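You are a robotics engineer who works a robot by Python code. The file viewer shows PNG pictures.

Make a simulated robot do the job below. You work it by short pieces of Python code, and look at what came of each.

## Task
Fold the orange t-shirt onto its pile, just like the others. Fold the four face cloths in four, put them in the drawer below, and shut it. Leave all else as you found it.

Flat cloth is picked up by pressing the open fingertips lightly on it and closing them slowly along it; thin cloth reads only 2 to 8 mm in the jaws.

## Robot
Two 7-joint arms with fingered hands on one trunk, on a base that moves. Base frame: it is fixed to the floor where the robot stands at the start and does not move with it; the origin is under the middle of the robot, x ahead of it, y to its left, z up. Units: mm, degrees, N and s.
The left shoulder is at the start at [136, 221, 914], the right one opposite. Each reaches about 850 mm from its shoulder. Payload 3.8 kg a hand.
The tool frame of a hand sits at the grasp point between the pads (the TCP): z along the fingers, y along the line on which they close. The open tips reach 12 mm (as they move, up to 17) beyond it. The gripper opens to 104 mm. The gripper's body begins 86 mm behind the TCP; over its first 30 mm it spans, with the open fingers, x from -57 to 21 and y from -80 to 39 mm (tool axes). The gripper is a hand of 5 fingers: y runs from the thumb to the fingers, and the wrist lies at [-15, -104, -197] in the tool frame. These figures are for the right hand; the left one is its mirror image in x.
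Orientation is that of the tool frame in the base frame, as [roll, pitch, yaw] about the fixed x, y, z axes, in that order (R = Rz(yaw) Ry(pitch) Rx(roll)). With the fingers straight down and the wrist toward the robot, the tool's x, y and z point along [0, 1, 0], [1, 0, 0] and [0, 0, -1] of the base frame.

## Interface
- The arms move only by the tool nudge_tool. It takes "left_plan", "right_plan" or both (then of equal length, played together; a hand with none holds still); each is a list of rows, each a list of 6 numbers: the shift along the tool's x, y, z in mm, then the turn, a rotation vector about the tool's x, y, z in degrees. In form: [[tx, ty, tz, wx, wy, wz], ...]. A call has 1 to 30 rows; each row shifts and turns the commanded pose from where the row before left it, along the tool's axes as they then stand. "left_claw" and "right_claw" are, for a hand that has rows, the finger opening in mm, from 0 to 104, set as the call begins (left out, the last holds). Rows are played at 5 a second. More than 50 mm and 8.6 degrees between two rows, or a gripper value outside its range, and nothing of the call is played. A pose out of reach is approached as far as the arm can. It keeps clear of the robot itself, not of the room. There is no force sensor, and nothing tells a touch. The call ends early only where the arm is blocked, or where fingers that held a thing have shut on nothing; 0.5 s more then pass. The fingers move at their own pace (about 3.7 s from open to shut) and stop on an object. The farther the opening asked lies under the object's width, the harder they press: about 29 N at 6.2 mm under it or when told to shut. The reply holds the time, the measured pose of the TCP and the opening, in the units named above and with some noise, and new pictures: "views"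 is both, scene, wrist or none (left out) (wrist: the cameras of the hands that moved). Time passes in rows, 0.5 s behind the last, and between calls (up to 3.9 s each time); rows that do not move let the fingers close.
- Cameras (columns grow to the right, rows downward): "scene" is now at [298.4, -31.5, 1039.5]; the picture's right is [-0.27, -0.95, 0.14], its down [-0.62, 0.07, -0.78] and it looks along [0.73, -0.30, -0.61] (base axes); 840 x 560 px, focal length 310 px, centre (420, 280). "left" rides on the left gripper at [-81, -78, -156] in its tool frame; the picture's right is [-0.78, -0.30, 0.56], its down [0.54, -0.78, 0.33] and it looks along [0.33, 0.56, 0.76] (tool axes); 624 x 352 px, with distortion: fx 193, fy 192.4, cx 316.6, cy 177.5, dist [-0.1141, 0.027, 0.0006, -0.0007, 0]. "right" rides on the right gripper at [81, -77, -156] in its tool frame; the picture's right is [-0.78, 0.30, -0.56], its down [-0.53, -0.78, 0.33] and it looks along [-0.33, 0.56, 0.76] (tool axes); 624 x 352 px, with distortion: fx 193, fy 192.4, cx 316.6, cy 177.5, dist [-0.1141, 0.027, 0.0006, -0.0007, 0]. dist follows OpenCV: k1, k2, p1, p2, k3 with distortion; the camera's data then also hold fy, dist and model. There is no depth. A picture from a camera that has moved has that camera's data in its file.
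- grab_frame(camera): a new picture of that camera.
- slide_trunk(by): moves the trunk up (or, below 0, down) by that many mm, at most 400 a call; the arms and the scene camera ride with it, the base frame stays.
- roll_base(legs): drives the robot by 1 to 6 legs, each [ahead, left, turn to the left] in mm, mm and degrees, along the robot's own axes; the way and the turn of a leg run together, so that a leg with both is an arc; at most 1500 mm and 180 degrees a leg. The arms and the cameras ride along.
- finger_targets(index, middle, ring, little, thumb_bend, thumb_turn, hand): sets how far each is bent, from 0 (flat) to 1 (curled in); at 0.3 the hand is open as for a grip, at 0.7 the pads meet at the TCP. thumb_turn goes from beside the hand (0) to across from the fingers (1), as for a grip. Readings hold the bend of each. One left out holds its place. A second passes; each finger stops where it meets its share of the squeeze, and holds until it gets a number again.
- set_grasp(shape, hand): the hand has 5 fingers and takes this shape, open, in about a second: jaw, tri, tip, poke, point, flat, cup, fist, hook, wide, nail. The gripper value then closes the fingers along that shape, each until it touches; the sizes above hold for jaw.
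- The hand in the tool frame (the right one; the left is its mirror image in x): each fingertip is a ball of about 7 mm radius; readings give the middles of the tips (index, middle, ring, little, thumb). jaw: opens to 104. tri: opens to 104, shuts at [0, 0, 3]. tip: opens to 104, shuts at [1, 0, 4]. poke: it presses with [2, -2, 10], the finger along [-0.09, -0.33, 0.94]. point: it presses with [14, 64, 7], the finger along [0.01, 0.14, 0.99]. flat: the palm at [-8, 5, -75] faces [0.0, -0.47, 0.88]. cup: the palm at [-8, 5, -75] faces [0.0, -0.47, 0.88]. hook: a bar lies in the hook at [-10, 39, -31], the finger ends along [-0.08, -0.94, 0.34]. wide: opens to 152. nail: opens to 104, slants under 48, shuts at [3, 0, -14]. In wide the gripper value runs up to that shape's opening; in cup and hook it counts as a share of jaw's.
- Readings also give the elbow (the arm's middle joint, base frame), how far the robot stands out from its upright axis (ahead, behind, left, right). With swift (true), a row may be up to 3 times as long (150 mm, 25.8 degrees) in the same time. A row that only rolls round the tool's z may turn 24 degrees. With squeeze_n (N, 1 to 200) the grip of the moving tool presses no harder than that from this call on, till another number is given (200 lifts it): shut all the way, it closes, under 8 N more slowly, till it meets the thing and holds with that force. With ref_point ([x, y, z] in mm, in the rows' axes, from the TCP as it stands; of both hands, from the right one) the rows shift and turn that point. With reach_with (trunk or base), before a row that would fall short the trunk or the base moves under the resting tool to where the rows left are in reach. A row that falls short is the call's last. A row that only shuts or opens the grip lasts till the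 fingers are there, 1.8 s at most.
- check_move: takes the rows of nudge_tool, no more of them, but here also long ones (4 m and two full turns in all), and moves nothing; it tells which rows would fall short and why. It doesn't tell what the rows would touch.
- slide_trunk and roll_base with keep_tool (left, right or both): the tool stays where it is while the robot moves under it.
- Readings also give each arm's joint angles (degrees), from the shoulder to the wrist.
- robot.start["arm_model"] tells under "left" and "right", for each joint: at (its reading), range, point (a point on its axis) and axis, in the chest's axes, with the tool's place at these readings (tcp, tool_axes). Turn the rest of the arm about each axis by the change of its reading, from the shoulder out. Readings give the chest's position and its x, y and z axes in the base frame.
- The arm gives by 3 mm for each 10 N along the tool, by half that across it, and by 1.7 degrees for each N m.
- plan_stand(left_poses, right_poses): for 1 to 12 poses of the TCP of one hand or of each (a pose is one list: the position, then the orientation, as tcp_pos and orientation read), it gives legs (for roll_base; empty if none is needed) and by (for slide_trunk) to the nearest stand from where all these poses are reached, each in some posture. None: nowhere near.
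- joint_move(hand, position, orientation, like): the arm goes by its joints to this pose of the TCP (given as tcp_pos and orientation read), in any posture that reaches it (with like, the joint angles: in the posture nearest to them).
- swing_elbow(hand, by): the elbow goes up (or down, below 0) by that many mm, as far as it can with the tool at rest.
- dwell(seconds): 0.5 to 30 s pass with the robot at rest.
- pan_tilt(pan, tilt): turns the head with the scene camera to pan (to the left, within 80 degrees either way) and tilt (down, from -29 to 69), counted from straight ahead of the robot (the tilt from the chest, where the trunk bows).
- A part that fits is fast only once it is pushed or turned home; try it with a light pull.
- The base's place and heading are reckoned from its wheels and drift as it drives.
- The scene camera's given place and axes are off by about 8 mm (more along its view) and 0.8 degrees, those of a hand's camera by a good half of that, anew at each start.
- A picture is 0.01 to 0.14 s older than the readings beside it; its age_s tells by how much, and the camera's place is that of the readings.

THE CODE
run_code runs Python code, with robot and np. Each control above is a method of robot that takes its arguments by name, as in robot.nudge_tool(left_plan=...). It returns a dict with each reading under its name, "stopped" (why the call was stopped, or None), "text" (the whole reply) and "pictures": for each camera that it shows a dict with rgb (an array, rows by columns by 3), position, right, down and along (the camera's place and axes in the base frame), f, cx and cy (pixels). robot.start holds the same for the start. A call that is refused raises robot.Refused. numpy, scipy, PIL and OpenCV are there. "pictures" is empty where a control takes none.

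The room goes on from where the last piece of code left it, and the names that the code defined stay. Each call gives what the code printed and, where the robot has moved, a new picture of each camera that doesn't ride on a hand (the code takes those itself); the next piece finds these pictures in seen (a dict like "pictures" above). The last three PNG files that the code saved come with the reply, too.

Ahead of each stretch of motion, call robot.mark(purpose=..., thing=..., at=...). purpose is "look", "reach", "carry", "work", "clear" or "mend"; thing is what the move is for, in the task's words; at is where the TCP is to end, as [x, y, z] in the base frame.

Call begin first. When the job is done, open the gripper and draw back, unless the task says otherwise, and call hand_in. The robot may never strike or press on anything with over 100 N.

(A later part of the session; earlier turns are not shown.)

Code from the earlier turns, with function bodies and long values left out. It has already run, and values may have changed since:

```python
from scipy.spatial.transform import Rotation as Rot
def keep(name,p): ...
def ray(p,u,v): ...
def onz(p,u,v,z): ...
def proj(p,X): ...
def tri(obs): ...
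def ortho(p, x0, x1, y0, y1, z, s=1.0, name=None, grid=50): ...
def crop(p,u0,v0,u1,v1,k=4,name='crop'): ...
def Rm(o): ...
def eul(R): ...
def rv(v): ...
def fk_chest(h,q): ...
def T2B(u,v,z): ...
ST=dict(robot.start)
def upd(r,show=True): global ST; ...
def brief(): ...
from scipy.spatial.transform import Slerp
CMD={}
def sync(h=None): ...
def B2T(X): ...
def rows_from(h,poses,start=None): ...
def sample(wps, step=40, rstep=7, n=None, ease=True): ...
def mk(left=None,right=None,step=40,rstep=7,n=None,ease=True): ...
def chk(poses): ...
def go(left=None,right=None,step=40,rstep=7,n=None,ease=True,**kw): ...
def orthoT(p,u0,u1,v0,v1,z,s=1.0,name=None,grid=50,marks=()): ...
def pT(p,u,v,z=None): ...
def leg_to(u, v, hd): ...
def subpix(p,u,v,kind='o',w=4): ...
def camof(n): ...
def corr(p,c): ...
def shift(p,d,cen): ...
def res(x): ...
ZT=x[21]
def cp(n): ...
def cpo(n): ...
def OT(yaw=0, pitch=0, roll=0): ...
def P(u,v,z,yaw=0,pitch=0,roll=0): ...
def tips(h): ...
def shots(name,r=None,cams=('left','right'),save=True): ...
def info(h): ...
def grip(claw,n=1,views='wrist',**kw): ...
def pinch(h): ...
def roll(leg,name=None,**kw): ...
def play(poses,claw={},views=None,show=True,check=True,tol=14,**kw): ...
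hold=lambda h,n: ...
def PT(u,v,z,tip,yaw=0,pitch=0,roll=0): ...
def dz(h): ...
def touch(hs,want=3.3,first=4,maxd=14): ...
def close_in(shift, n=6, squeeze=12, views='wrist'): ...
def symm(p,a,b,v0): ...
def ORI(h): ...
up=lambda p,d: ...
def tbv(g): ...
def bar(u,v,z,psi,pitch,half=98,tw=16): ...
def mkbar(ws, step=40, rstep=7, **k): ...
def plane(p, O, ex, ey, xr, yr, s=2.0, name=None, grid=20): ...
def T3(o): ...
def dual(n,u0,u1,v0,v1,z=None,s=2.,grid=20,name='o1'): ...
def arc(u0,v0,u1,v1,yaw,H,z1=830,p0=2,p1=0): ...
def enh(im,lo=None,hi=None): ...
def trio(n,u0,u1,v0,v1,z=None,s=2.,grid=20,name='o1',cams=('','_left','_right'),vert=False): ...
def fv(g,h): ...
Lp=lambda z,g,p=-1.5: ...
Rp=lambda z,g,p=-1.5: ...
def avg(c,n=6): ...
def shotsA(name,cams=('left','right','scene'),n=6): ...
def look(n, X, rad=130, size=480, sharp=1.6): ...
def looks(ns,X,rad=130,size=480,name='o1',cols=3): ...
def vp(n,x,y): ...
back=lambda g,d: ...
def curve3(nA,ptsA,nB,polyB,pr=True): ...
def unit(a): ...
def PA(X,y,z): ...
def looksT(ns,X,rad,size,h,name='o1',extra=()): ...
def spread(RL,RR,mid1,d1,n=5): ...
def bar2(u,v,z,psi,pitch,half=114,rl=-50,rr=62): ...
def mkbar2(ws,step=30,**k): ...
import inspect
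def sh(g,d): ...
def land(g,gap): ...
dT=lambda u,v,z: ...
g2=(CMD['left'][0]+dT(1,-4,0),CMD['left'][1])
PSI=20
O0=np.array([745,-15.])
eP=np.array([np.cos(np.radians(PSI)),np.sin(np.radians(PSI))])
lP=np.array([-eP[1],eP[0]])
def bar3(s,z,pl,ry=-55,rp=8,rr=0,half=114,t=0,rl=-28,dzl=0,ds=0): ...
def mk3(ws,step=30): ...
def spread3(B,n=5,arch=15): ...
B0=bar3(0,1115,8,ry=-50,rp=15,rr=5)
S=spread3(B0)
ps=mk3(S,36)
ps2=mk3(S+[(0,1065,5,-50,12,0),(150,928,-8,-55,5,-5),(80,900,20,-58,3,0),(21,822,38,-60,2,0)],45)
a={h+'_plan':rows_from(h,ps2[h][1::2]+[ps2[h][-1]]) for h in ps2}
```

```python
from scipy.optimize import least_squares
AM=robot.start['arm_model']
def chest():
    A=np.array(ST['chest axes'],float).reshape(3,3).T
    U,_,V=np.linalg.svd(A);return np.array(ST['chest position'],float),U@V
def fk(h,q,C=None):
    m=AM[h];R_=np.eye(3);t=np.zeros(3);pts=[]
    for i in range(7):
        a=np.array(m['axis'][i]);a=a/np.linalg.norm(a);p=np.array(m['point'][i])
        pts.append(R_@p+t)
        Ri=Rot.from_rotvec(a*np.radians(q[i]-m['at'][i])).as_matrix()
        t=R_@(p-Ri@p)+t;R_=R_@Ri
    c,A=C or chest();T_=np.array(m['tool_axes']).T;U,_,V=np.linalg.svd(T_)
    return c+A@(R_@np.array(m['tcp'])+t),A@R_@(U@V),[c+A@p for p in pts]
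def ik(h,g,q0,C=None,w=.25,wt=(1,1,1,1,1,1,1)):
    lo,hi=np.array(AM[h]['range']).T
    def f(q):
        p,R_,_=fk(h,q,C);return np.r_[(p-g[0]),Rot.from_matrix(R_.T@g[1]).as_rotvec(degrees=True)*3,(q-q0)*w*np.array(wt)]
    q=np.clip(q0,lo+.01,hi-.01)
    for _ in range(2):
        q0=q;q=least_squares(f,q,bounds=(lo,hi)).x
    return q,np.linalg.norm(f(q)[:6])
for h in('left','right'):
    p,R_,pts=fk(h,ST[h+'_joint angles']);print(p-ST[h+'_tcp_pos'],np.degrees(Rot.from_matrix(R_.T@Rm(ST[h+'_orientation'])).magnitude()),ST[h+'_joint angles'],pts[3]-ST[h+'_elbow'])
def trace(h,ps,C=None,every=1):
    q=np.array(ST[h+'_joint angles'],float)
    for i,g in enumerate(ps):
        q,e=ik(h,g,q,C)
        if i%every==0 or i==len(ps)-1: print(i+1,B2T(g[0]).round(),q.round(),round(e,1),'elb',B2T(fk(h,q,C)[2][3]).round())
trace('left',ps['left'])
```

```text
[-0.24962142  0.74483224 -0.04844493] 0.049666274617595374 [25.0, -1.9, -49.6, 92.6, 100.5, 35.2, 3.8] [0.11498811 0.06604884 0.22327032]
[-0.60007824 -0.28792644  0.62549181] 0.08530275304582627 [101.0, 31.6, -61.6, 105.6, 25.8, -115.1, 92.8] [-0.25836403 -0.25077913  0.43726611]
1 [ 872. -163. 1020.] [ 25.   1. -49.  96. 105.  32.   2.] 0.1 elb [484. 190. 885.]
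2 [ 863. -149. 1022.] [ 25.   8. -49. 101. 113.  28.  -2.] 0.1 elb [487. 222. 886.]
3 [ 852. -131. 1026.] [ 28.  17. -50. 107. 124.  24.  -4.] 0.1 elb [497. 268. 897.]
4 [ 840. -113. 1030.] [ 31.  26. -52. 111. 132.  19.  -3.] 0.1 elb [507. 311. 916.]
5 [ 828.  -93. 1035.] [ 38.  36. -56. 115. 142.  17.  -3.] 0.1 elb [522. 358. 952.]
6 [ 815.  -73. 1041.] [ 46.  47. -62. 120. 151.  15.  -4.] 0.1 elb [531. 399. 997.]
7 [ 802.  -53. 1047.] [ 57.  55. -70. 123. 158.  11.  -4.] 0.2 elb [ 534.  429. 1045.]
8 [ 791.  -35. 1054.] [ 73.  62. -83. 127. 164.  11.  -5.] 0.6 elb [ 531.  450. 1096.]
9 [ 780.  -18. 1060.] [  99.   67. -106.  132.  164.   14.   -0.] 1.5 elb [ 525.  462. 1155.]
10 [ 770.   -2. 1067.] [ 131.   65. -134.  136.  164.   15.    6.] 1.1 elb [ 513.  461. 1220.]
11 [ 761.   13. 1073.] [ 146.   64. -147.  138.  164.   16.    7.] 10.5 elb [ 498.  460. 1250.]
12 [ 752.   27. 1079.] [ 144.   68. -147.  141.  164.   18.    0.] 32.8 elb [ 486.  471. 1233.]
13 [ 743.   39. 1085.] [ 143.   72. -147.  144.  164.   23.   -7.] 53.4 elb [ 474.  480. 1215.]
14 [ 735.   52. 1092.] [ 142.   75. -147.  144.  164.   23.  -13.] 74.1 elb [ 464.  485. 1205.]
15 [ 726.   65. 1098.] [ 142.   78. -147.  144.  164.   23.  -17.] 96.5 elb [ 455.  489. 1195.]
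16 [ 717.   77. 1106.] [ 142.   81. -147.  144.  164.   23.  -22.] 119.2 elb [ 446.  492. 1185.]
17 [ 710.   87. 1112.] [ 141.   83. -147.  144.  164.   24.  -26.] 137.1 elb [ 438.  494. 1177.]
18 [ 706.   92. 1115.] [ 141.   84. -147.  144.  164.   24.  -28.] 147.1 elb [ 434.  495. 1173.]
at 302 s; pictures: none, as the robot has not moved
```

```python
PSI=15;O0=np.array([800,-10.]);eP=np.array([np.cos(np.radians(PSI)),np.sin(np.radians(PSI))]);lP=np.array([-eP[1],eP[0]])
B0=bar3(0,1110,6,ry=-50,rp=15,rr=5,rl=-35)
qL0=np.array(ST['left_joint angles'],float)
qL1,e=ik('left',B0['left'],np.array([40,30,-20,110,70,-70,20.]));print(qL1.round(),e)
n=16;Lp=[];Rp=[]
off=CMD['left'][0]-fk('left',qL0)[0]
sr=Slerp([0,1],Rot.from_matrix([CMD['right'][1],B0['right'][1]]))
e0=CMD['right'][0]-CMD['left'][0];d0=np.linalg.norm(e0);e0=e0/d0;e1=B0['right'][0]-B0['left'][0];d1=np.linalg.norm(e1);e1=e1/d1;om=np.arccos(e0@e1)
w=np.ones(n);w[[0,-1]]=.45;w[[1,-2]]=.8
for t in np.cumsum(w)/w.sum():
    t=min(t,1);p,R_,_=fk('left',qL0+(qL1-qL0)*t);p=p+off*(1-t)
    e=(np.sin((1-t)*om)*e0+np.sin(t*om)*e1)/np.sin(om)
    Lp.append((p,R_));Rp.append((p+e*(d0+(d1-d0)*t),sr(t).as_matrix()))
    print(B2T(p).round(),B2T(Rp[-1][0]).round(),B2T(R_[:,2]).round(2),B2T(R_[:,1]).round(2))
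ps={'left':Lp,'right':Rp}
rr=np.array(rows_from('left',Lp));print(np.linalg.norm(rr[:,:3],axis=1).max(),np.linalg.norm(rr[:,3:],axis=1).max())
chk(ps)
trace('right',Rp,every=3)
```

```text
[  44.   34.  -12.  142.   43. -104.   74.] 0.06138229200360092
[ 875. -170. 1038.] [ 905. -179. 1258.] [ 0.49 -0.8   0.33] [0.85 0.53 0.03]
[ 867. -168. 1068.] [ 902. -196. 1287.] [ 0.38 -0.85  0.37] [0.89 0.45 0.11]
[ 853. -166. 1100.] [ 894. -216. 1314.] [ 0.24 -0.89  0.38] [0.92 0.33 0.21]
[ 836. -162. 1124.] [ 882. -235. 1330.] [ 0.1  -0.93  0.34] [0.93 0.21 0.29]
[ 818. -158. 1139.] [ 869. -252. 1336.] [-0.01 -0.96  0.27] [0.93 0.09 0.36]
[ 801. -152. 1147.] [ 856. -266. 1332.] [-0.1  -0.98  0.17] [ 0.91 -0.03  0.41]
[ 787. -144. 1147.] [ 845. -277. 1319.] [-0.16 -0.99  0.04] [ 0.9  -0.13  0.42]
[ 776. -131. 1143.] [ 837. -283. 1299.] [-0.19 -0.98 -0.1 ] [ 0.89 -0.22  0.41]
[ 770. -115. 1135.] [ 832. -282. 1273.] [-0.2  -0.95 -0.24] [ 0.89 -0.27  0.37]
[ 767.  -93. 1125.] [ 831. -275. 1244.] [-0.17 -0.91 -0.37] [ 0.9  -0.3   0.31]
[ 768.  -66. 1116.] [ 833. -260. 1214.] [-0.12 -0.86 -0.49] [ 0.93 -0.27  0.25]
[ 771.  -34. 1109.] [ 835. -237. 1185.] [-0.06 -0.8  -0.6 ] [ 0.96 -0.21  0.19]
[ 773.    4. 1105.] [ 837. -208. 1158.] [ 0.02 -0.72 -0.69] [ 0.98 -0.1   0.14]
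[ 774.   45. 1105.] [ 836. -172. 1134.] [ 0.11 -0.64 -0.76] [0.99 0.04 0.11]
[ 773.   80. 1107.] [ 833. -140. 1118.] [ 0.19 -0.57 -0.8 ] [0.98 0.18 0.1 ]
[ 771.  100. 1110.] [ 830. -120. 1110.] [ 0.23 -0.53 -0.81] [0.96 0.26 0.1 ]
41.28069533994501 10.723061143366577
left hand would fall short: row 13, 14, 15, 16 (row 13: joint 3, 5 at its end (1 is at the shoulder); short by 32.0 mm and 9.0 degrees; another posture of the arm reaches the last pose; with reach_with the robot looks for a place from which the rows are in reach)
left fingertips at the last pose, as now bent (base frame): [[763.0, 179.0, 1109.0], [758.0, 191.0, 1099.0], [749.0, 206.0, 1094.0], [743.0, 224.0, 1095.0], [748.0, 178.0, 1105.0]]
right fingertips at the last pose, as now bent (base frame): [[843.0, -25.0, 1107.0], [836.0, -42.0, 1105.0], [824.0, -54.0, 1107.0], [816.0, -68.0, 1118.0], [829.0, -26.0, 1104.0]]
1 [ 905. -179. 1258.] [ 103.   32.  -60.  103.   27. -115.   90.] 0.0 elb [ 629. -371. 1199.]
4 [ 882. -235. 1330.] [ 112.   37.  -56.   98.   37. -115.   78.] 0.0 elb [ 606. -393. 1238.]
7 [ 845. -277. 1319.] [ 115.   47.  -58.  105.   47. -115.   75.] 0.0 elb [ 570. -436. 1238.]
10 [ 831. -275. 1244.] [ 107.   54.  -58.  116.   50. -114.   80.] 0.0 elb [ 556. -458. 1205.]
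13 [ 837. -208. 1158.] [ 100.   47.  -65.  120.   46. -115.   89.] 0.0 elb [ 588. -432. 1182.]
16 [ 830. -120. 1110.] [ 107.   34.  -80.  116.   51. -115.  103.] 0.0 elb [ 624. -376. 1206.]
at 302 s; pictures: scene
```

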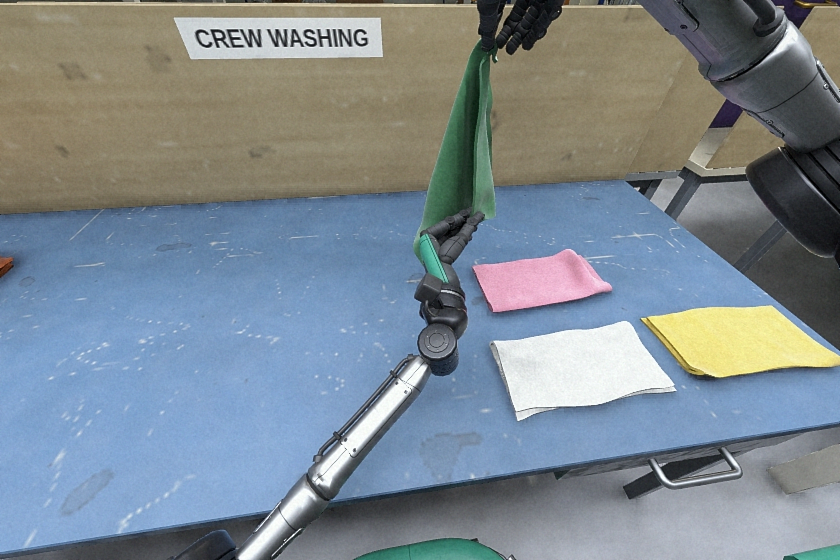

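```python
c0,A0=chest();hd=ST['robot x, y, heading'][2]
C1=(c0+np.array([-18,-1.5,130]),rv([0,0,hd]))
def trace2(h,ps,q,C=None,every=1):
    for i,g in enumerate(ps):
        q,e=ik(h,g,q,C)
        if i%every==0 or i==len(ps)-1: print(i+1,B2T(g[0]).round(),q.round(),round(e,1),'elb',B2T(fk(h,q,C)[2][3]).round())
    return q
sv=dict(CMD)
for h in CMD: CMD[h]=up(CMD[h],130)
B0=bar3(0,1110,6,ry=-50,rp=15,rr=5,rl=-35)
S=spread3(B0,arch=0)
for k,Ro in enumerate([OT(12,0,-103),OT(-5,0,-92),OT(-5,3,-72),OT(6,6,-50)]): S[k]['left']=(S[k]['left'][0],Ro)
ps=mk3(S+[bar3(150,928,-8,-55,5,-5,rl=-35),bar3(21,822,38,-60,2,0,rl=-35)],36)
qs={h:ik(h,CMD[h],np.array(ST[h+'_joint angles'],float),C1)[0] for h in CMD}
CMD.update(sv)
trace2('left',ps['left'],qs['left'],C1,2);trace2('right',ps['right'],qs['right'],C1,4)
```

```text
1 [ 874. -163. 1145.] [ 21.   2. -50.  91. 103.  33.   7.] 0.0 elb [ 484.  193. 1027.]
3 [ 860. -130. 1132.] [ 21.  15. -49.  98. 111.  19.   9.] 0.1 elb [ 485.  258. 1032.]
5 [ 845.  -90. 1120.] [ 22.  27. -46. 102. 114.   3.  15.] 0.0 elb [ 483.  318. 1050.]
7 [ 828.  -48. 1111.] [ 23.  36. -42. 103. 118. -14.  16.] 0.1 elb [ 482.  362. 1075.]
9 [ 813.   -8. 1106.] [ 31.  52. -51. 111. 110. -12.  28.] 0.4 elb [ 486.  422. 1136.]
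11 [ 800.   24. 1105.] [ 35.  62. -53. 119.  75. -15.  62.] 1.8 elb [ 473.  453. 1176.]
13 [ 791.   49. 1105.] [ 27.  64. -41. 129.  46. -31.  85.] 0.1 elb [ 453.  461. 1176.]
15 [ 779.   77. 1107.] [ 27.  68. -38. 137.  36. -47.  93.] 0.0 elb [ 447.  469. 1190.]
17 [ 772.  103. 1109.] [ 31.  68. -38. 141.  35. -63.  94.] 0.0 elb [ 453.  469. 1196.]
19 [ 811.  121. 1071.] [ 31.  65. -41. 129.  40. -57.  88.] 0.0 elb [ 460.  462. 1184.]
21 [ 873.  133. 1002.] [ 34.  55. -46. 109.  44. -50.  76.] 0.0 elb [ 488.  432. 1152.]
23 [914. 139. 938.] [ 37.  46. -49.  91.  49. -45.  66.] 0.0 elb [ 513.  399. 1131.]
25 [909. 137. 899.] [ 28.  44. -47.  91.  32. -34.  71.] 0.1 elb [ 490.  393. 1105.]
27 [883. 130. 864.] [  9.  36. -34.  93.   1. -24.  77.] 0.1 elb [ 429.  365. 1055.]
29 [834. 117. 836.] [-11.  16. -15.  94. -25.  -6.  70.] 0.1 elb [ 337.  282. 1011.]
31 [791. 106. 822.] [-20.   2.  -5.  92. -32.  12.  57.] 0.0 elb [ 288.  215. 1010.]
1 [ 904. -170. 1366.] [  95.   31.  -65.  102.   27. -112.   94.] 0.0 elb [ 612. -368. 1328.]
5 [ 892. -170. 1324.] [  91.   34.  -65.  107.   29. -112.   93.] 0.0 elb [ 608. -379. 1311.]
9 [ 874. -165. 1257.] [  85.   36.  -68.  112.   30. -112.   95.] 0.0 elb [ 602. -390. 1284.]
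13 [ 855. -151. 1191.] [  80.   36.  -72.  116.   29. -111.   97.] 0.0 elb [ 599. -390. 1259.]
17 [ 831. -117. 1102.] [  73.   32.  -78.  115.   26. -111.  102.] 0.0 elb [ 603. -371. 1224.]
21 [932. -88. 988.] [ 70.  13. -83.  74.  25. -93.  96.] 0.0 elb [ 626. -279. 1196.]
25 [968. -83. 899.] [ 66.  -4. -83.  36.  26. -77.  91.] 0.0 elb [ 619. -188. 1180.]
29 [ 893. -103.  836.] [ 57.  11. -86.  63.  22. -83. 106.] 0.0 elb [ 598. -267. 1136.]
31 [ 850. -115.  822.] [ 53.  18. -87.  75.  20. -86. 112.] 0.0 elb [ 583. -302. 1124.]
at 302 s; pictures: none, as the robot has not moved
```

```python
PSI=10;O0=np.array([803,-15.]);eP=np.array([np.cos(np.radians(PSI)),np.sin(np.radians(PSI))]);lP=np.array([-eP[1],eP[0]])
B0=bar3(0,1105,6,ry=-46,rp=15,rr=5,rl=-35)
robot.mark(purpose='work',thing='green face cloth',at=list(B0['right'][0]))
r=upd(robot.slide_trunk(by=130),False);sync();brief()
S=spread3(B0,arch=0)
for k,Ro in enumerate([OT(12,0,-103),OT(-6,0,-93),OT(-7,3,-73),OT(2,6,-50)]): S[k]['left']=(S[k]['left'][0],Ro)
ps=mk3(S,36)
print([round(np.linalg.norm(a[0]-b[0])) for a,b in zip(ps['left'],ps['right'])])
trace('left',ps['left'],every=2)
r=play(ps)
print(pinch('left'),pinch('right'))
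```

```text
t 303.7 base [329.7, 22.0, 5.0] chest [305.7, 20.8, 1295.5] pitch 1.4 travel [-366.0, 91.0] out [600.0, 340.0, 310.0, 360.0] head [-8.0, 38.0]
  left [890.4, -74.0, 1146.9] [-0.7, 72.2, -49.4] gap 0.0 q [26.9, 0.1, -53.2, 85.6, 101.7, 37.9, 11.5] elb [467.9, 235.1, 1039.1]
  right [918.9, -70.8, 1368.1] [151.4, -22.3, 56.1] gap 0.0 q [76.4, 16.9, -40.2, 100.0, -2.0, -113.9, 72.0] elb [651.0, -235.9, 1242.9]
[223, 224, 224, 224, 224, 225, 225, 225, 226, 226, 226, 226, 227, 227, 227, 227, 228]
1 [ 874. -162. 1143.] [ 27.   3. -53.  88. 104.  34.  12.] 0.0 elb [ 490.  200. 1037.]
3 [ 862. -128. 1129.] [ 27.  16. -52.  95. 108.  20.  17.] 0.0 elb [ 490.  265. 1043.]
5 [ 848.  -88. 1117.] [ 22.  22. -41.  98. 105.  -3.  21.] 1.0 elb [ 469.  300. 1043.]
7 [ 834.  -46. 1107.] [ 22.  29. -34.  97. 113. -24.  17.] 0.0 elb [ 469.  332. 1057.]
9 [ 820.   -6. 1102.] [ 26.  42. -38. 104. 104. -25.  26.] 0.1 elb [ 468.  389. 1097.]
11 [ 809.   26. 1101.] [ 29.  53. -40. 113.  84. -25.  46.] 0.4 elb [ 461.  428. 1136.]
13 [ 801.   51. 1101.] [ 26.  57. -35. 122.  57. -35.  67.] 0.1 elb [ 449.  441. 1147.]
15 [ 791.   78. 1103.] [ 27.  59. -33. 130.  44. -50.  78.] 0.0 elb [ 445.  450. 1158.]
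17 [ 783.   97. 1105.] [ 29.  60. -33. 134.  39. -61.  81.] 0.0 elb [ 448.  452. 1165.]
left T [ 782.7   96.7 1108.8] err [-0.4 -0.6  3.8] rot 0.2 gap 0.0 q [ 33.  63. -37. 134.  40. -60.  84.] elb [ 452.  458. 1180.] t 308.0
right T [ 820.3 -125.  1106.4] err [-2.7  2.   1.4] rot 0.4 gap 0.0 q [  35.   10.  -39.  116.  -20. -113.   60.] elb [ 523. -269. 1066.] t 308.0
[14.5 15.4] [12.4 16.3]
at 308 s; pictures: scene
```

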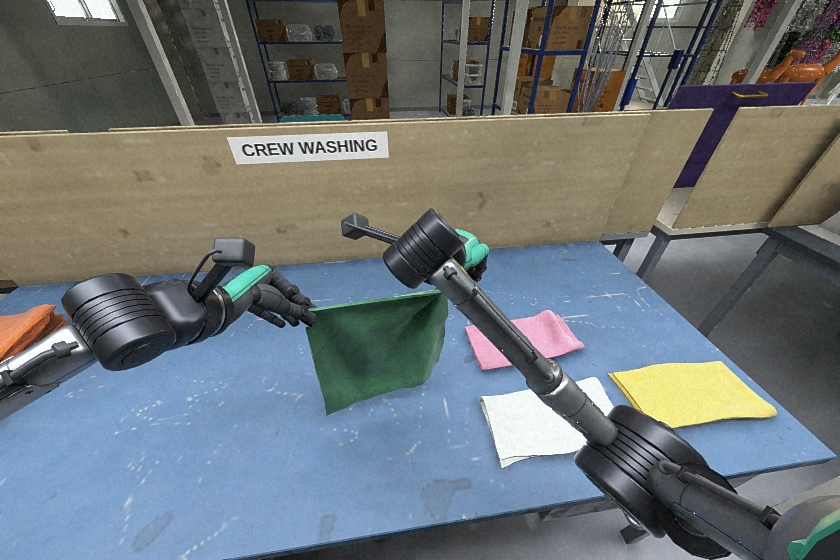

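```python
shotsA('k11',n=3)
looks(['k11','k11_left','k11_right'],[800,-15,980],200,620,'o1')
looks(['k11','k11_left','k11_right'],[815,-115,1085],70,620,'o2')
print(pinch('left'),pinch('right'))
```

```text
[14.5 15.4] [12.4 16.3]
at 310 s; pictures: o1.png, o2.png
```

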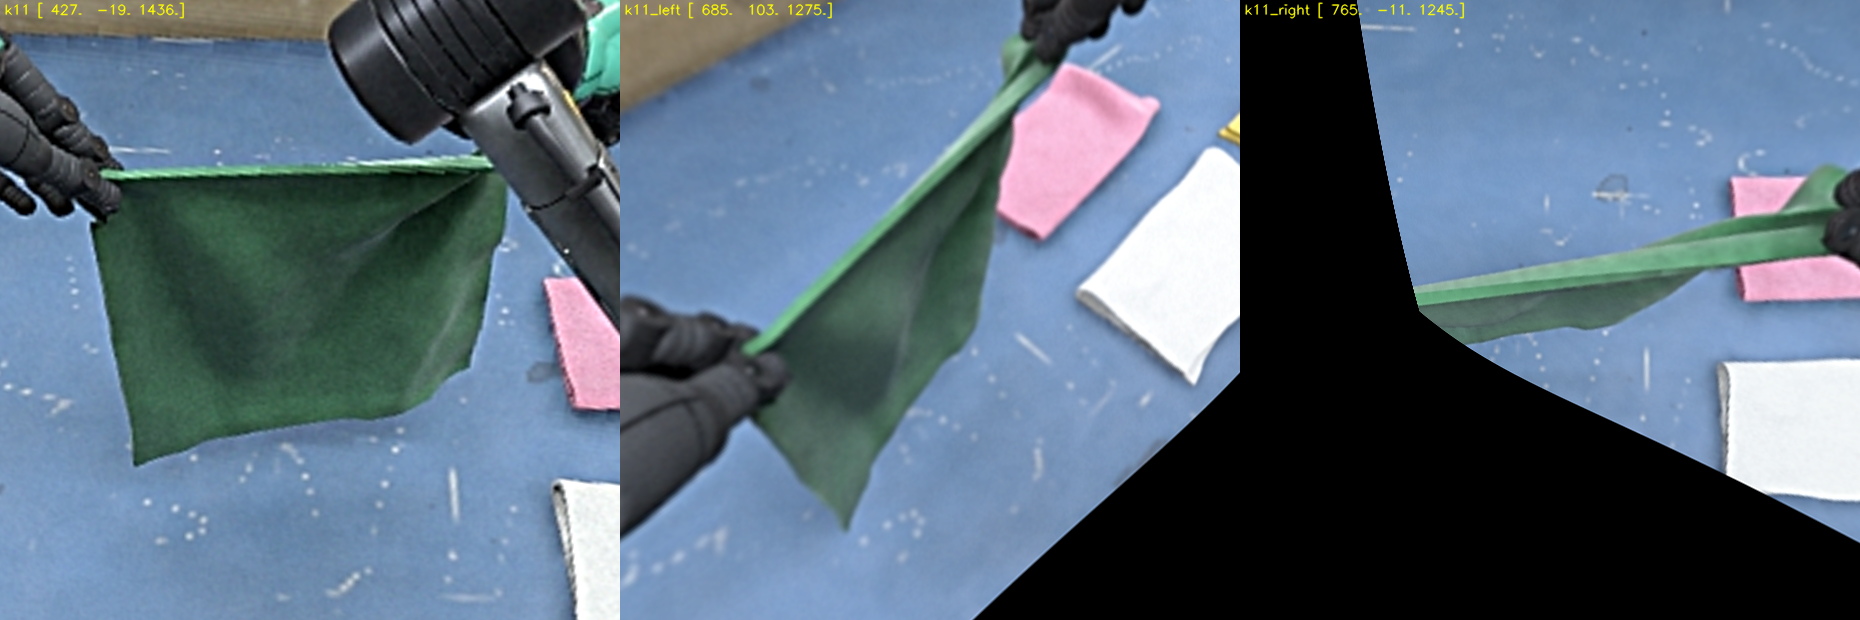

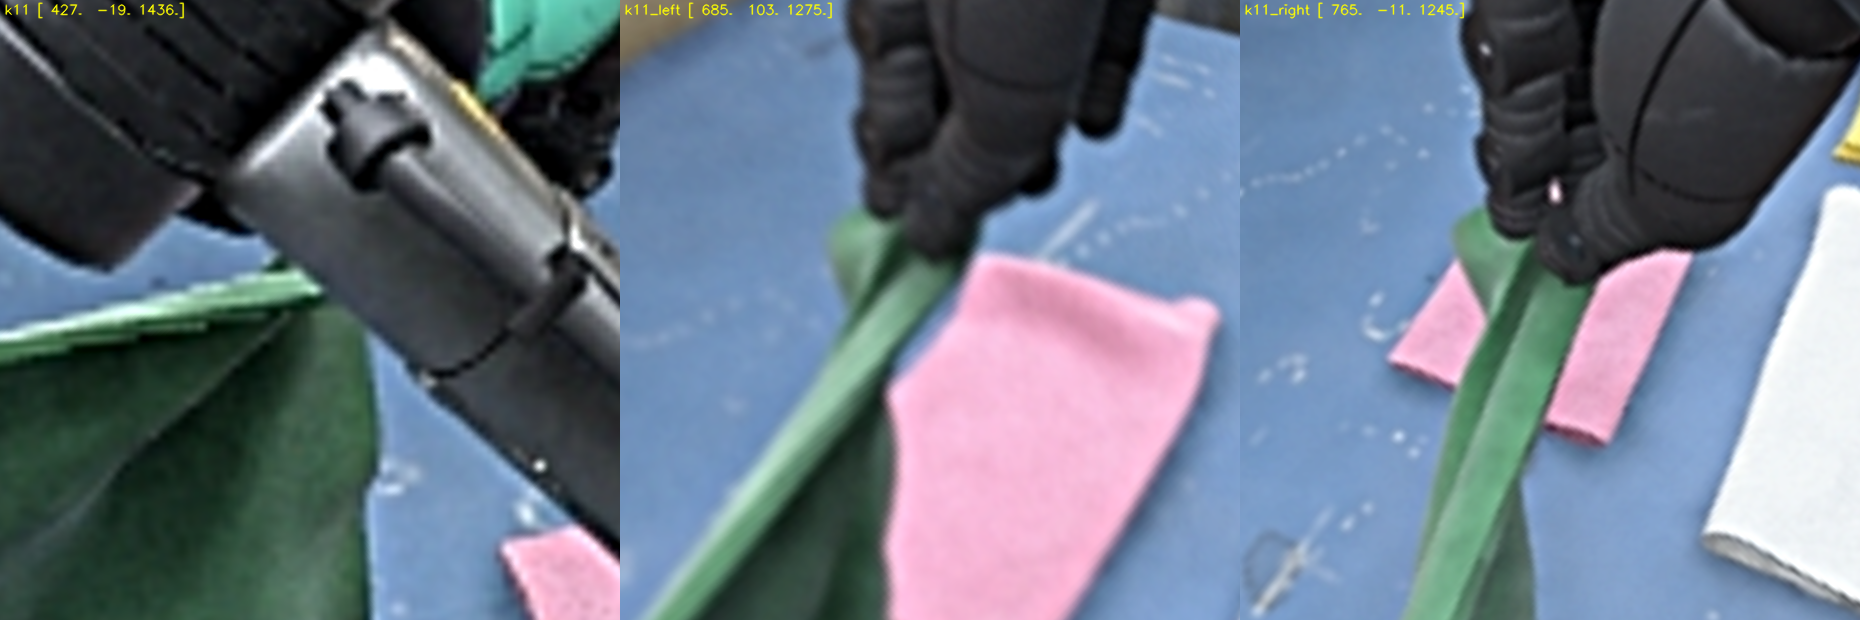

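```python
looks(['k11','k11_left','k11_right'],[800,-15,980],200,620,'o1')
def sl_(X): d=np.array(X[:2])-O0;return np.array([d@eP,d@lP,X[2]]).round()
a=T3([vp('k11',135,463),vp('k11_left',228,530)]);print(a,sl_(a[0]))
b=T3([vp('k11',470,368),vp('k11_left',356,328)]);print(b,sl_(b[0]))
c=curve3('k11',[(200,440),(280,425),(380,420),(420,403)],'k11_left',[(228,530),(255,460),(300,390),(340,352),(356,328)]);print([sl_(x) for x in c])
ps=mk3([bar3(8,1075,4,-47,12,3,half=111.5,rl=-35),bar3(50,1045,0,-48,9,0,half=111.5,rl=-35),bar3(105,985,-4,-50,7,0,half=111.5,rl=-35),bar3(155,930,-6,-50,6,0,half=111.5,rl=-35)],22)
print(len(ps['left']));chk(ps)
```

```text
(array([762.2, 112.2, 847.3]), [0.1, 0.1]) [-18. 132. 847.]
(array([ 823.2, -112.8,  852. ]), [31.5, 31.5]) [   3. -100.  852.]
(200, 440) (array([785.9,  67.5, 840.7]), [0.2, 0.2]) [252. 468.]
(280, 425) (array([801.7,   7.6, 837.9]), [0.1, 0.1]) [291. 404.]
(380, 420) (array([806.9, -68.9, 837.3]), [0.5, 0.5]) [345. 344.]
(420, 403) (array([815.5, -94.9, 838.4]), [8.1, 8.1]) [356. 328.]
[array([ -3.,  84., 841.]), array([  3.,  22., 838.]), array([ -6., -54., 837.]), array([ -2., -81., 838.])]
13
every row is in reach
left fingertips at the last pose, as now bent (base frame): [[923.0, 217.0, 932.0], [918.0, 229.0, 922.0], [909.0, 244.0, 918.0], [905.0, 263.0, 919.0], [909.0, 218.0, 930.0]]
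right fingertips at the last pose, as now bent (base frame): [[983.0, 13.0, 928.0], [974.0, -3.0, 927.0], [961.0, -13.0, 932.0], [954.0, -27.0, 944.0], [970.0, 13.0, 927.0]]
at 310 s; pictures: scene, o1.png
```

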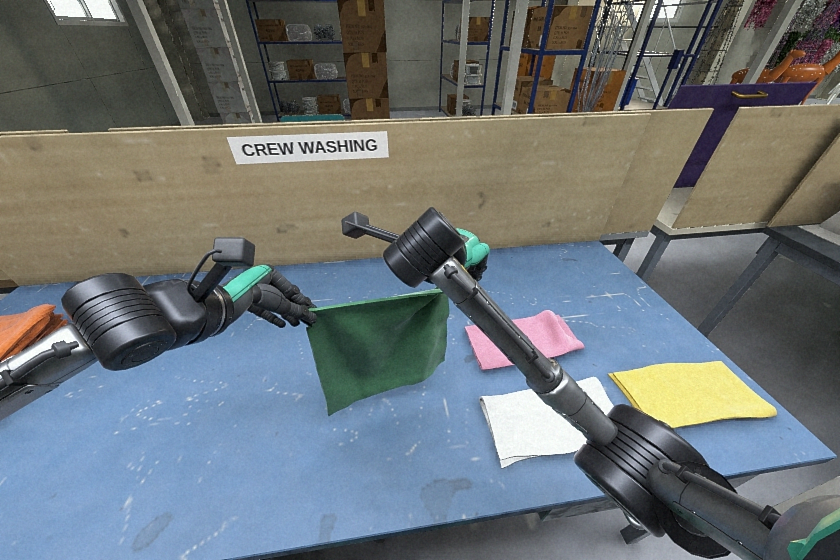

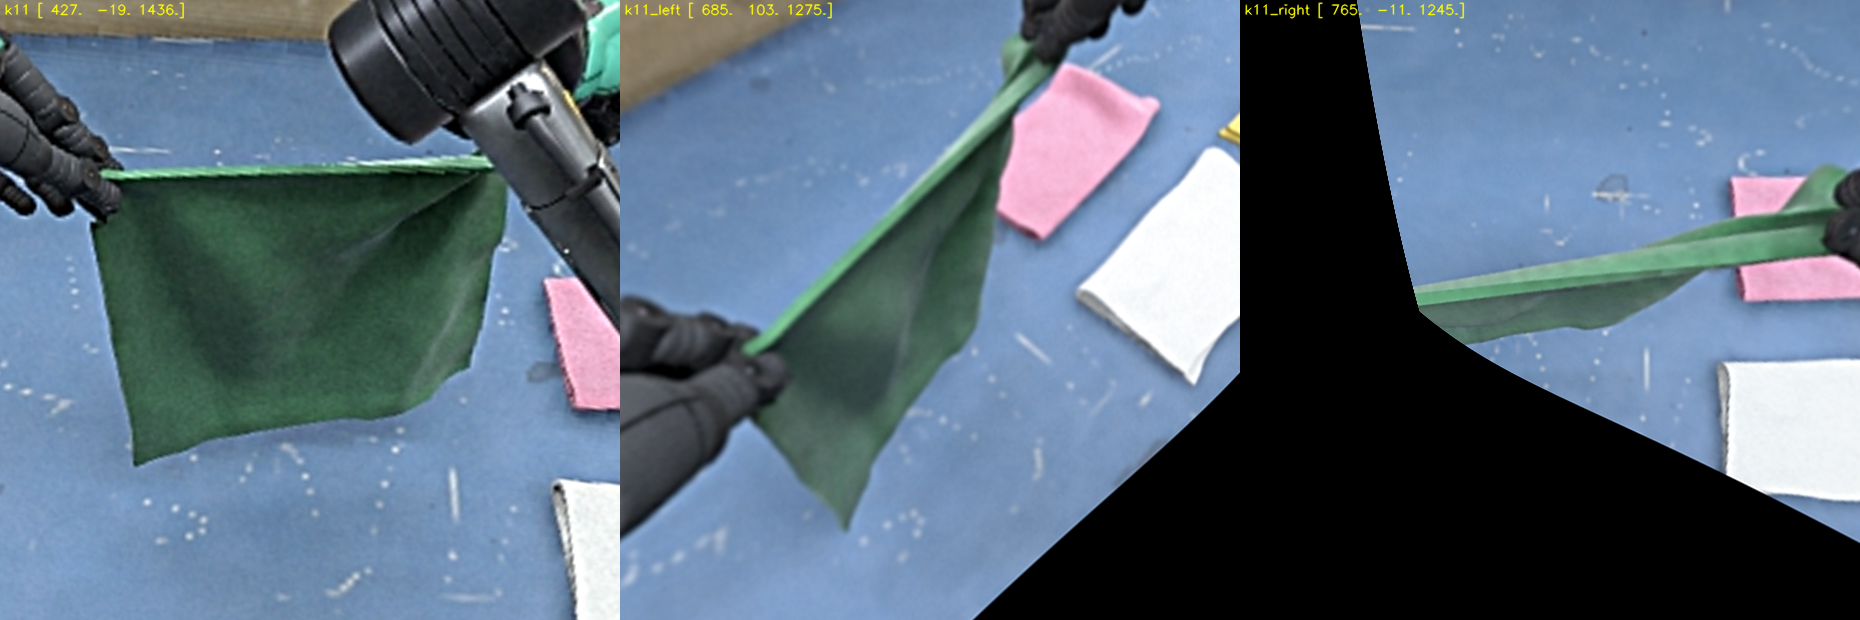

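```python
H3=111.5
ws=[bar3(-8,1074,4,-46,13,3,half=H3,rl=-35),bar3(45,1056,0,-48,9,0,half=H3,rl=-35),bar3(95,1022,-4,-50,7,0,half=H3,rl=-35),bar3(135,975,-6,-50,6,0,half=H3,rl=-35)]
robot.mark(purpose='work',thing='green face cloth',at=list(ws[-1]['right'][0]))
r=play(mk3(ws,20))
print(pinch('left'),pinch('right'))
shotsA('k12',n=3)
looks(['k12','k12_left','k12_right'],[880,0,860],200,620,'o1')
orthoT(cp('k12'),720,1100,-250,250,ZT,2,'o2')
```

```text
left T [915.9 118.4 978.1] err [-0.7  0.1  3.1] rot 0.6 gap 0.0 q [ 43.  42. -47.  89.  53. -50.  57.] elb [ 520.  384. 1134.] t 313.1
right T [953.8 -99.  977. ] err [-1.8  2.2  2. ] rot 0.2 gap 0.0 q [ 50.  -1. -41.  62. -12. -90.  72.] elb [ 577. -211. 1120.] t 313.1
[14.5 15.4] [12.4 16.3]
at 313 s; pictures: scene, o1.png, o2.png
```

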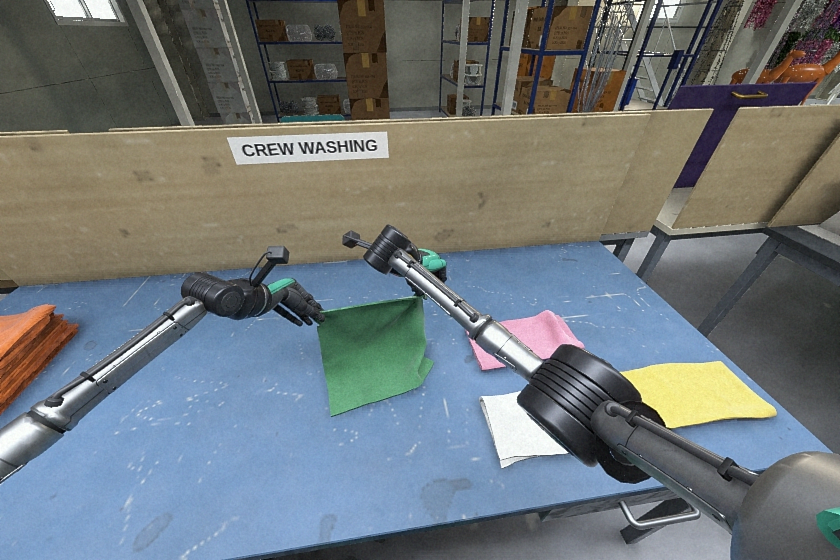

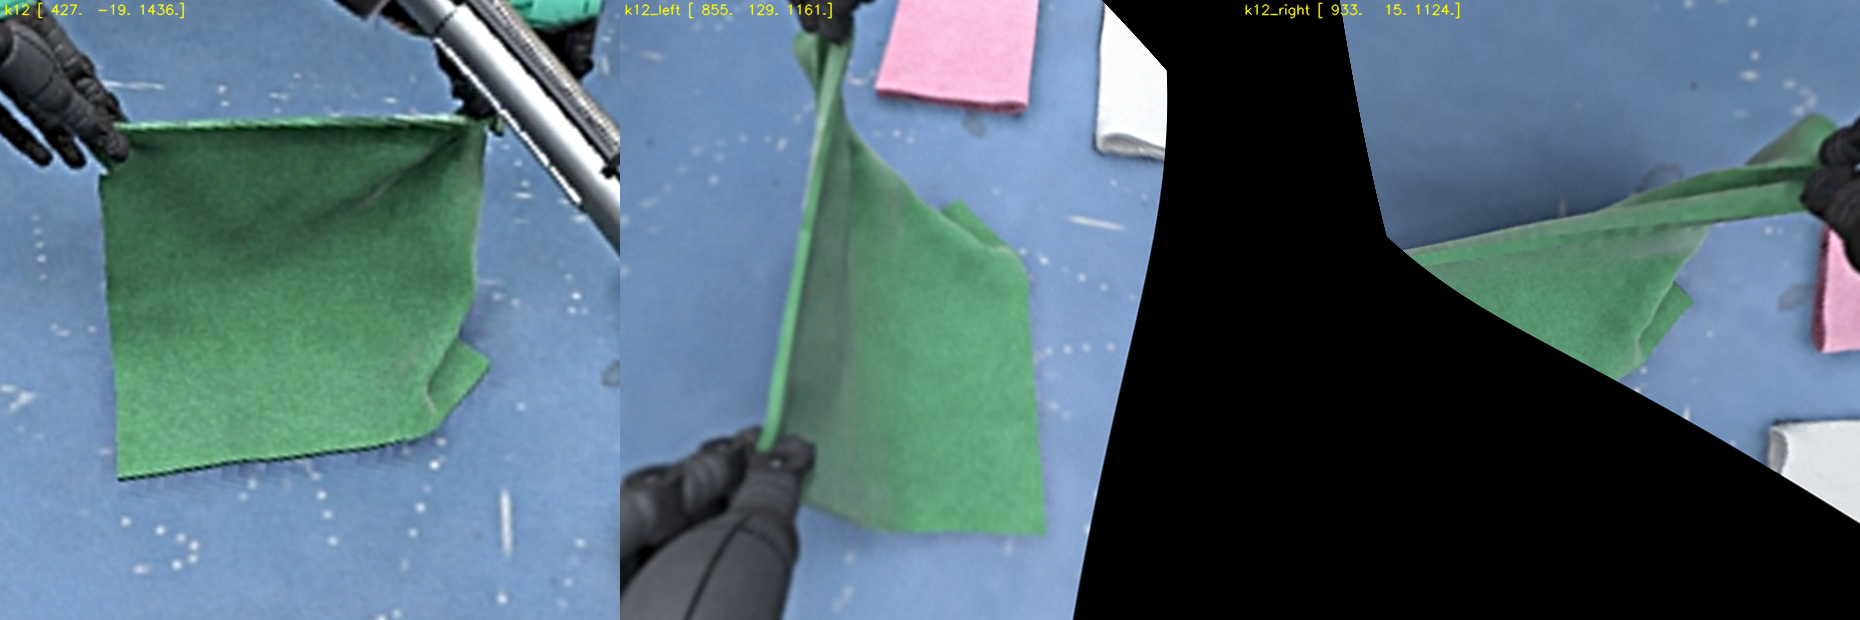

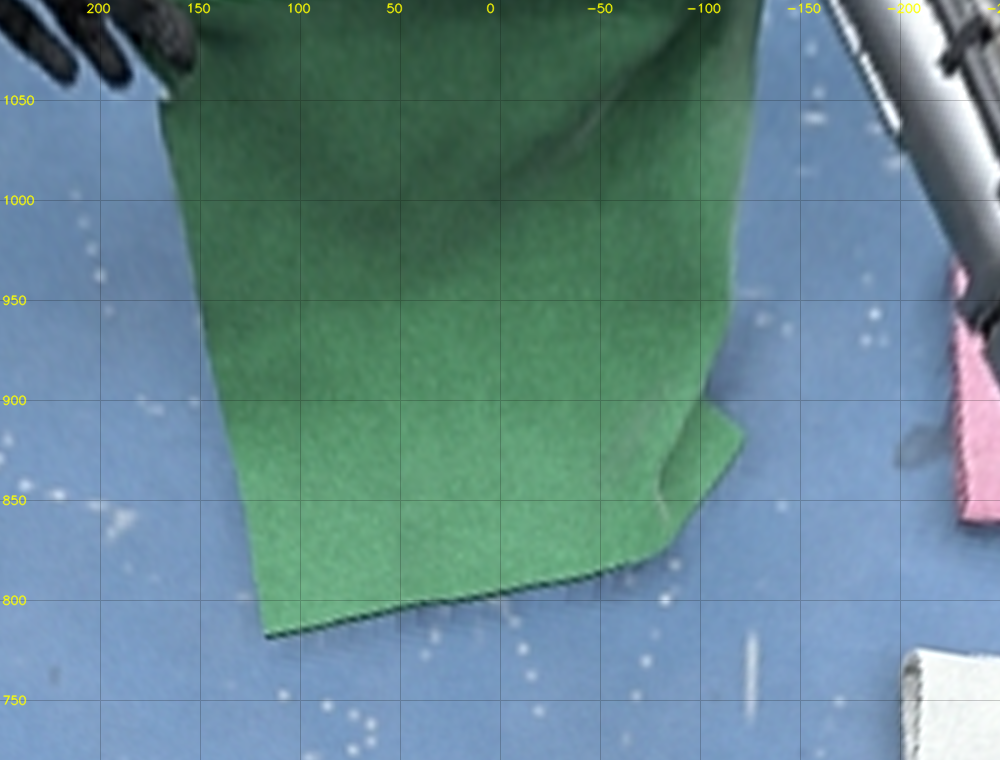

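```python
ws=[bar3(170,980,-6,-48,14,0,half=H3,t=6,rl=-35),bar3(205,985,-4,-46,24,0,half=H3,t=12,rl=-35)]
ps=mk3(ws,20);trace('right',ps['right'],every=2)
robot.mark(purpose='mend',thing='green face cloth',at=list(ws[-1]['right'][0]))
r=play(ps)
print(pinch('left'),pinch('right'))
shotsA('k13',n=3)
looks(['k13','k13_left','k13_right'],[940,10,860],200,620,'o1')
orthoT(cp('k13'),720,1100,-250,250,ZT,2,'o2')
```

```text
1 [962. -99. 976.] [ 51.  -2. -42.  60. -13. -87.  72.] 0.0 elb [ 579. -208. 1124.]
3 [989. -89. 980.] [ 55.  -5. -45.  51. -17. -81.  76.] 0.0 elb [ 587. -191. 1140.]
5 [1015.  -80.  984.] [ 59.  -9. -49.  39. -23. -74.  82.] 0.1 elb [ 593. -168. 1159.]
6 [1022.  -77.  985.] [ 60. -11. -50.  35. -24. -72.  84.] 0.1 elb [ 594. -160. 1166.]
left T [982.8 140.4 988.5] err [-0.4 -1.9  3.5] rot 0.3 gap 0.0 q [ 51.  34. -46.  70.  61. -48.  43.] elb [ 557.  352. 1147.] t 314.9
right T [1020.4  -74.8  987.4] err [-2.   2.3  2.4] rot 0.4 gap 0.0 q [ 65.  -8. -66.  36.  -8. -74.  89.] elb [ 604. -171. 1179.] t 314.9
[14.5 15.4] [12.4 16.3]
at 315 s; pictures: scene, o1.png, o2.png
```

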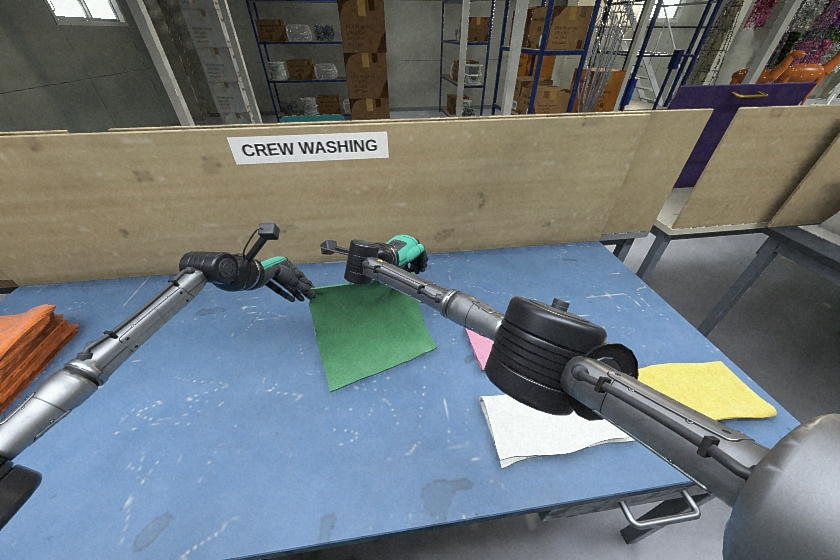

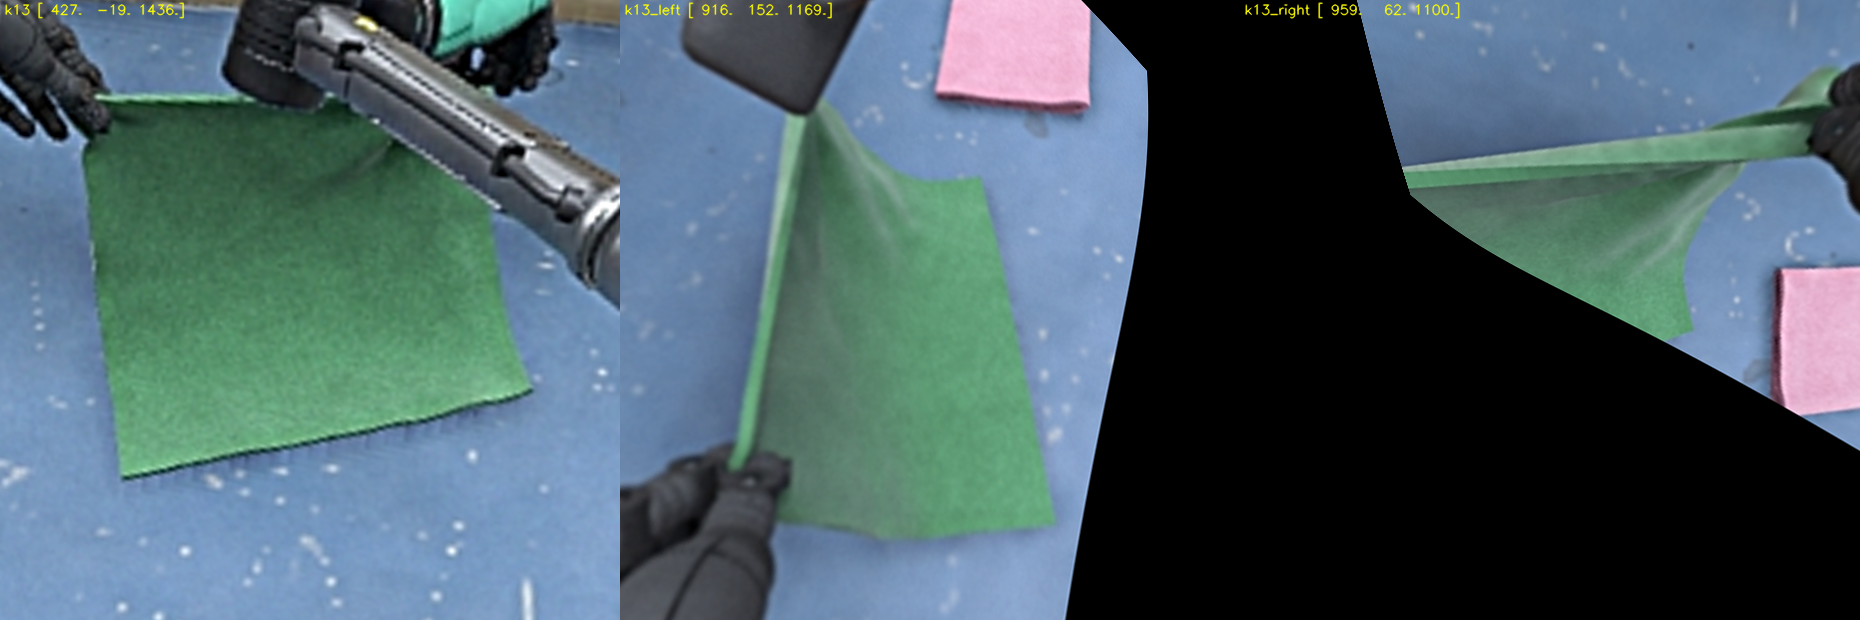

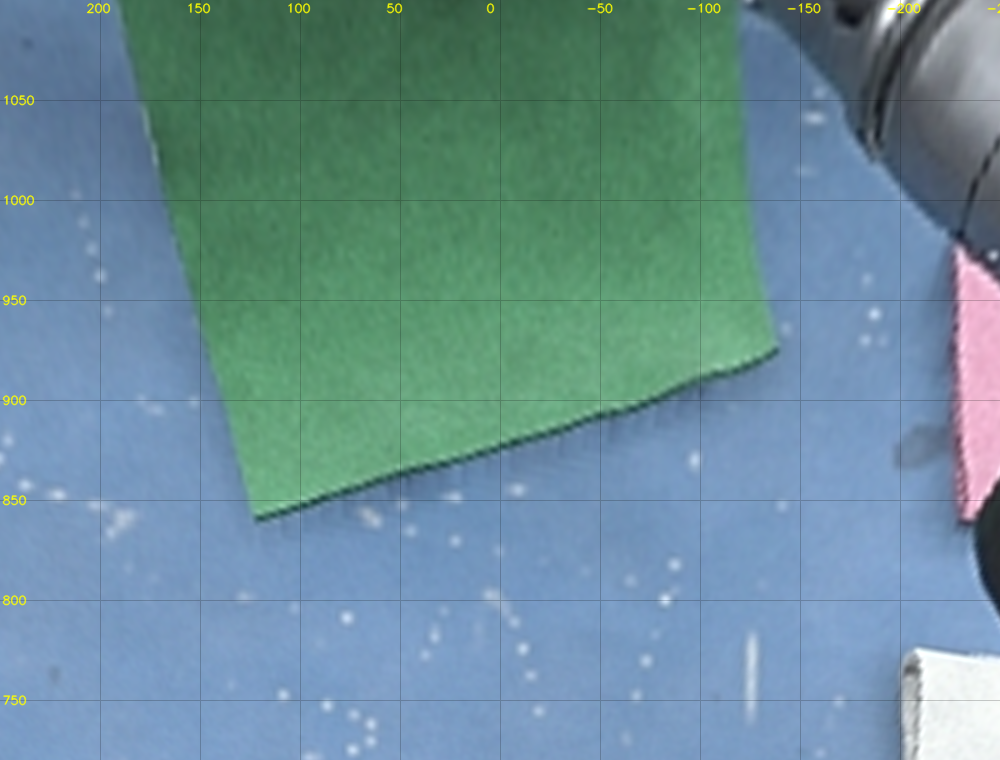

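```python
PSI=17.8;eP=np.array([np.cos(np.radians(PSI)),np.sin(np.radians(PSI))]);lP=np.array([-eP[1],eP[0]])
O0=np.array([882,-8.5])+lP*5.5
ws=[bar3(124,955,2,-52,20,0,half=H3,rl=-35,ds=3),bar3(104,918,14,-55,14,0,half=H3,rl=-35,ds=1),bar3(70,876,27,-58,8,0,half=H3,rl=-35),bar3(36,840,36,-60,5,0,half=H3,rl=-35,dzl=3)]
ps=mk3(ws,20);trace('left',ps['left'],every=3);trace('right',ps['right'],every=3)
robot.mark(purpose='work',thing='green face cloth',at=list(ws[-1]['right'][0]))
r=play(ps)
print(pinch('left'),pinch('right'))
shotsA('k14',n=3)
looks(['k14','k14_left','k14_right'],[930,10,820],170,620,'o1')
orthoT(cp('k14'),720,1100,-250,250,ZT,2,'o2')
```

```text
1 [979. 142. 977.] [ 48.  35. -47.  73.  56. -45.  48.] 0.0 elb [ 548.  357. 1139.]
4 [954. 138. 931.] [ 32.  36. -42.  84.  24. -34.  68.] 0.1 elb [ 497.  360. 1093.]
7 [921. 127. 885.] [ 13.  25. -28.  86.  -9. -20.  73.] 0.1 elb [ 431.  318. 1035.]
10 [886. 116. 848.] [ -0.   7. -11.  82. -29.  -1.  65.] 0.1 elb [ 371.  239. 1004.]
11 [881. 114. 843.] [ -1.   4.  -8.  81. -31.   2.  63.] 0.0 elb [ 365.  225. 1002.]
1 [1026.  -75.  977.] [ 66. -10. -66.  30.  -8. -70.  89.] 0.1 elb [ 603. -159. 1184.]
4 [1020.  -75.  931.] [ 68. -18. -63.  11.  -4. -59.  88.] 3.6 elb [ 596. -124. 1198.]
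7 [989. -86. 885.] [ 65. -17. -60.  10.  -1. -60.  88.] 0.2 elb [ 593. -128. 1187.]
10 [955. -97. 846.] [ 64. -20. -59.   2.   0. -57.  89.] 6.8 elb [ 586. -114. 1185.]
11 [949. -98. 840.] [ 63. -20. -59.   2.   0. -57.  90.] 8.3 elb [ 585. -114. 1183.]
Traceback (most recent call last):
  File "code131", line 6, in <module>
    r=play(ps)
  File "code22", line 7, in play
    if not t.startswith('every row is in reach'): raise RuntimeError(t[:700])
                                                  ^^^^^^^^^^^^^^^^^^^^^^^^^^^
RuntimeError: right hand would fall short: row 4 (row 4: the arm is stretched; short by 18.0 mm and 3.0 degrees; another posture of the arm reaches the last pose; with reach_with the robot looks for a place from which the rows are in reach)
left fingertips at the last pose, as now bent (base frame): [[869.0, 205.0, 849.0], [868.0, 219.0, 840.0], [861.0, 234.0, 834.0], [854.0, 252.0, 836.0], [859.0, 205.0, 839.0]]
right fingertips at the last pose, as now bent (base frame): [[957.0, 10.0, 838.0], [947.0, -5.0, 837.0], [934.0, -16.0, 842.0], [927.0, -29.0, 854.0], [944.0, 11.0, 837.0]]
at 315 s; pictures: scene
```

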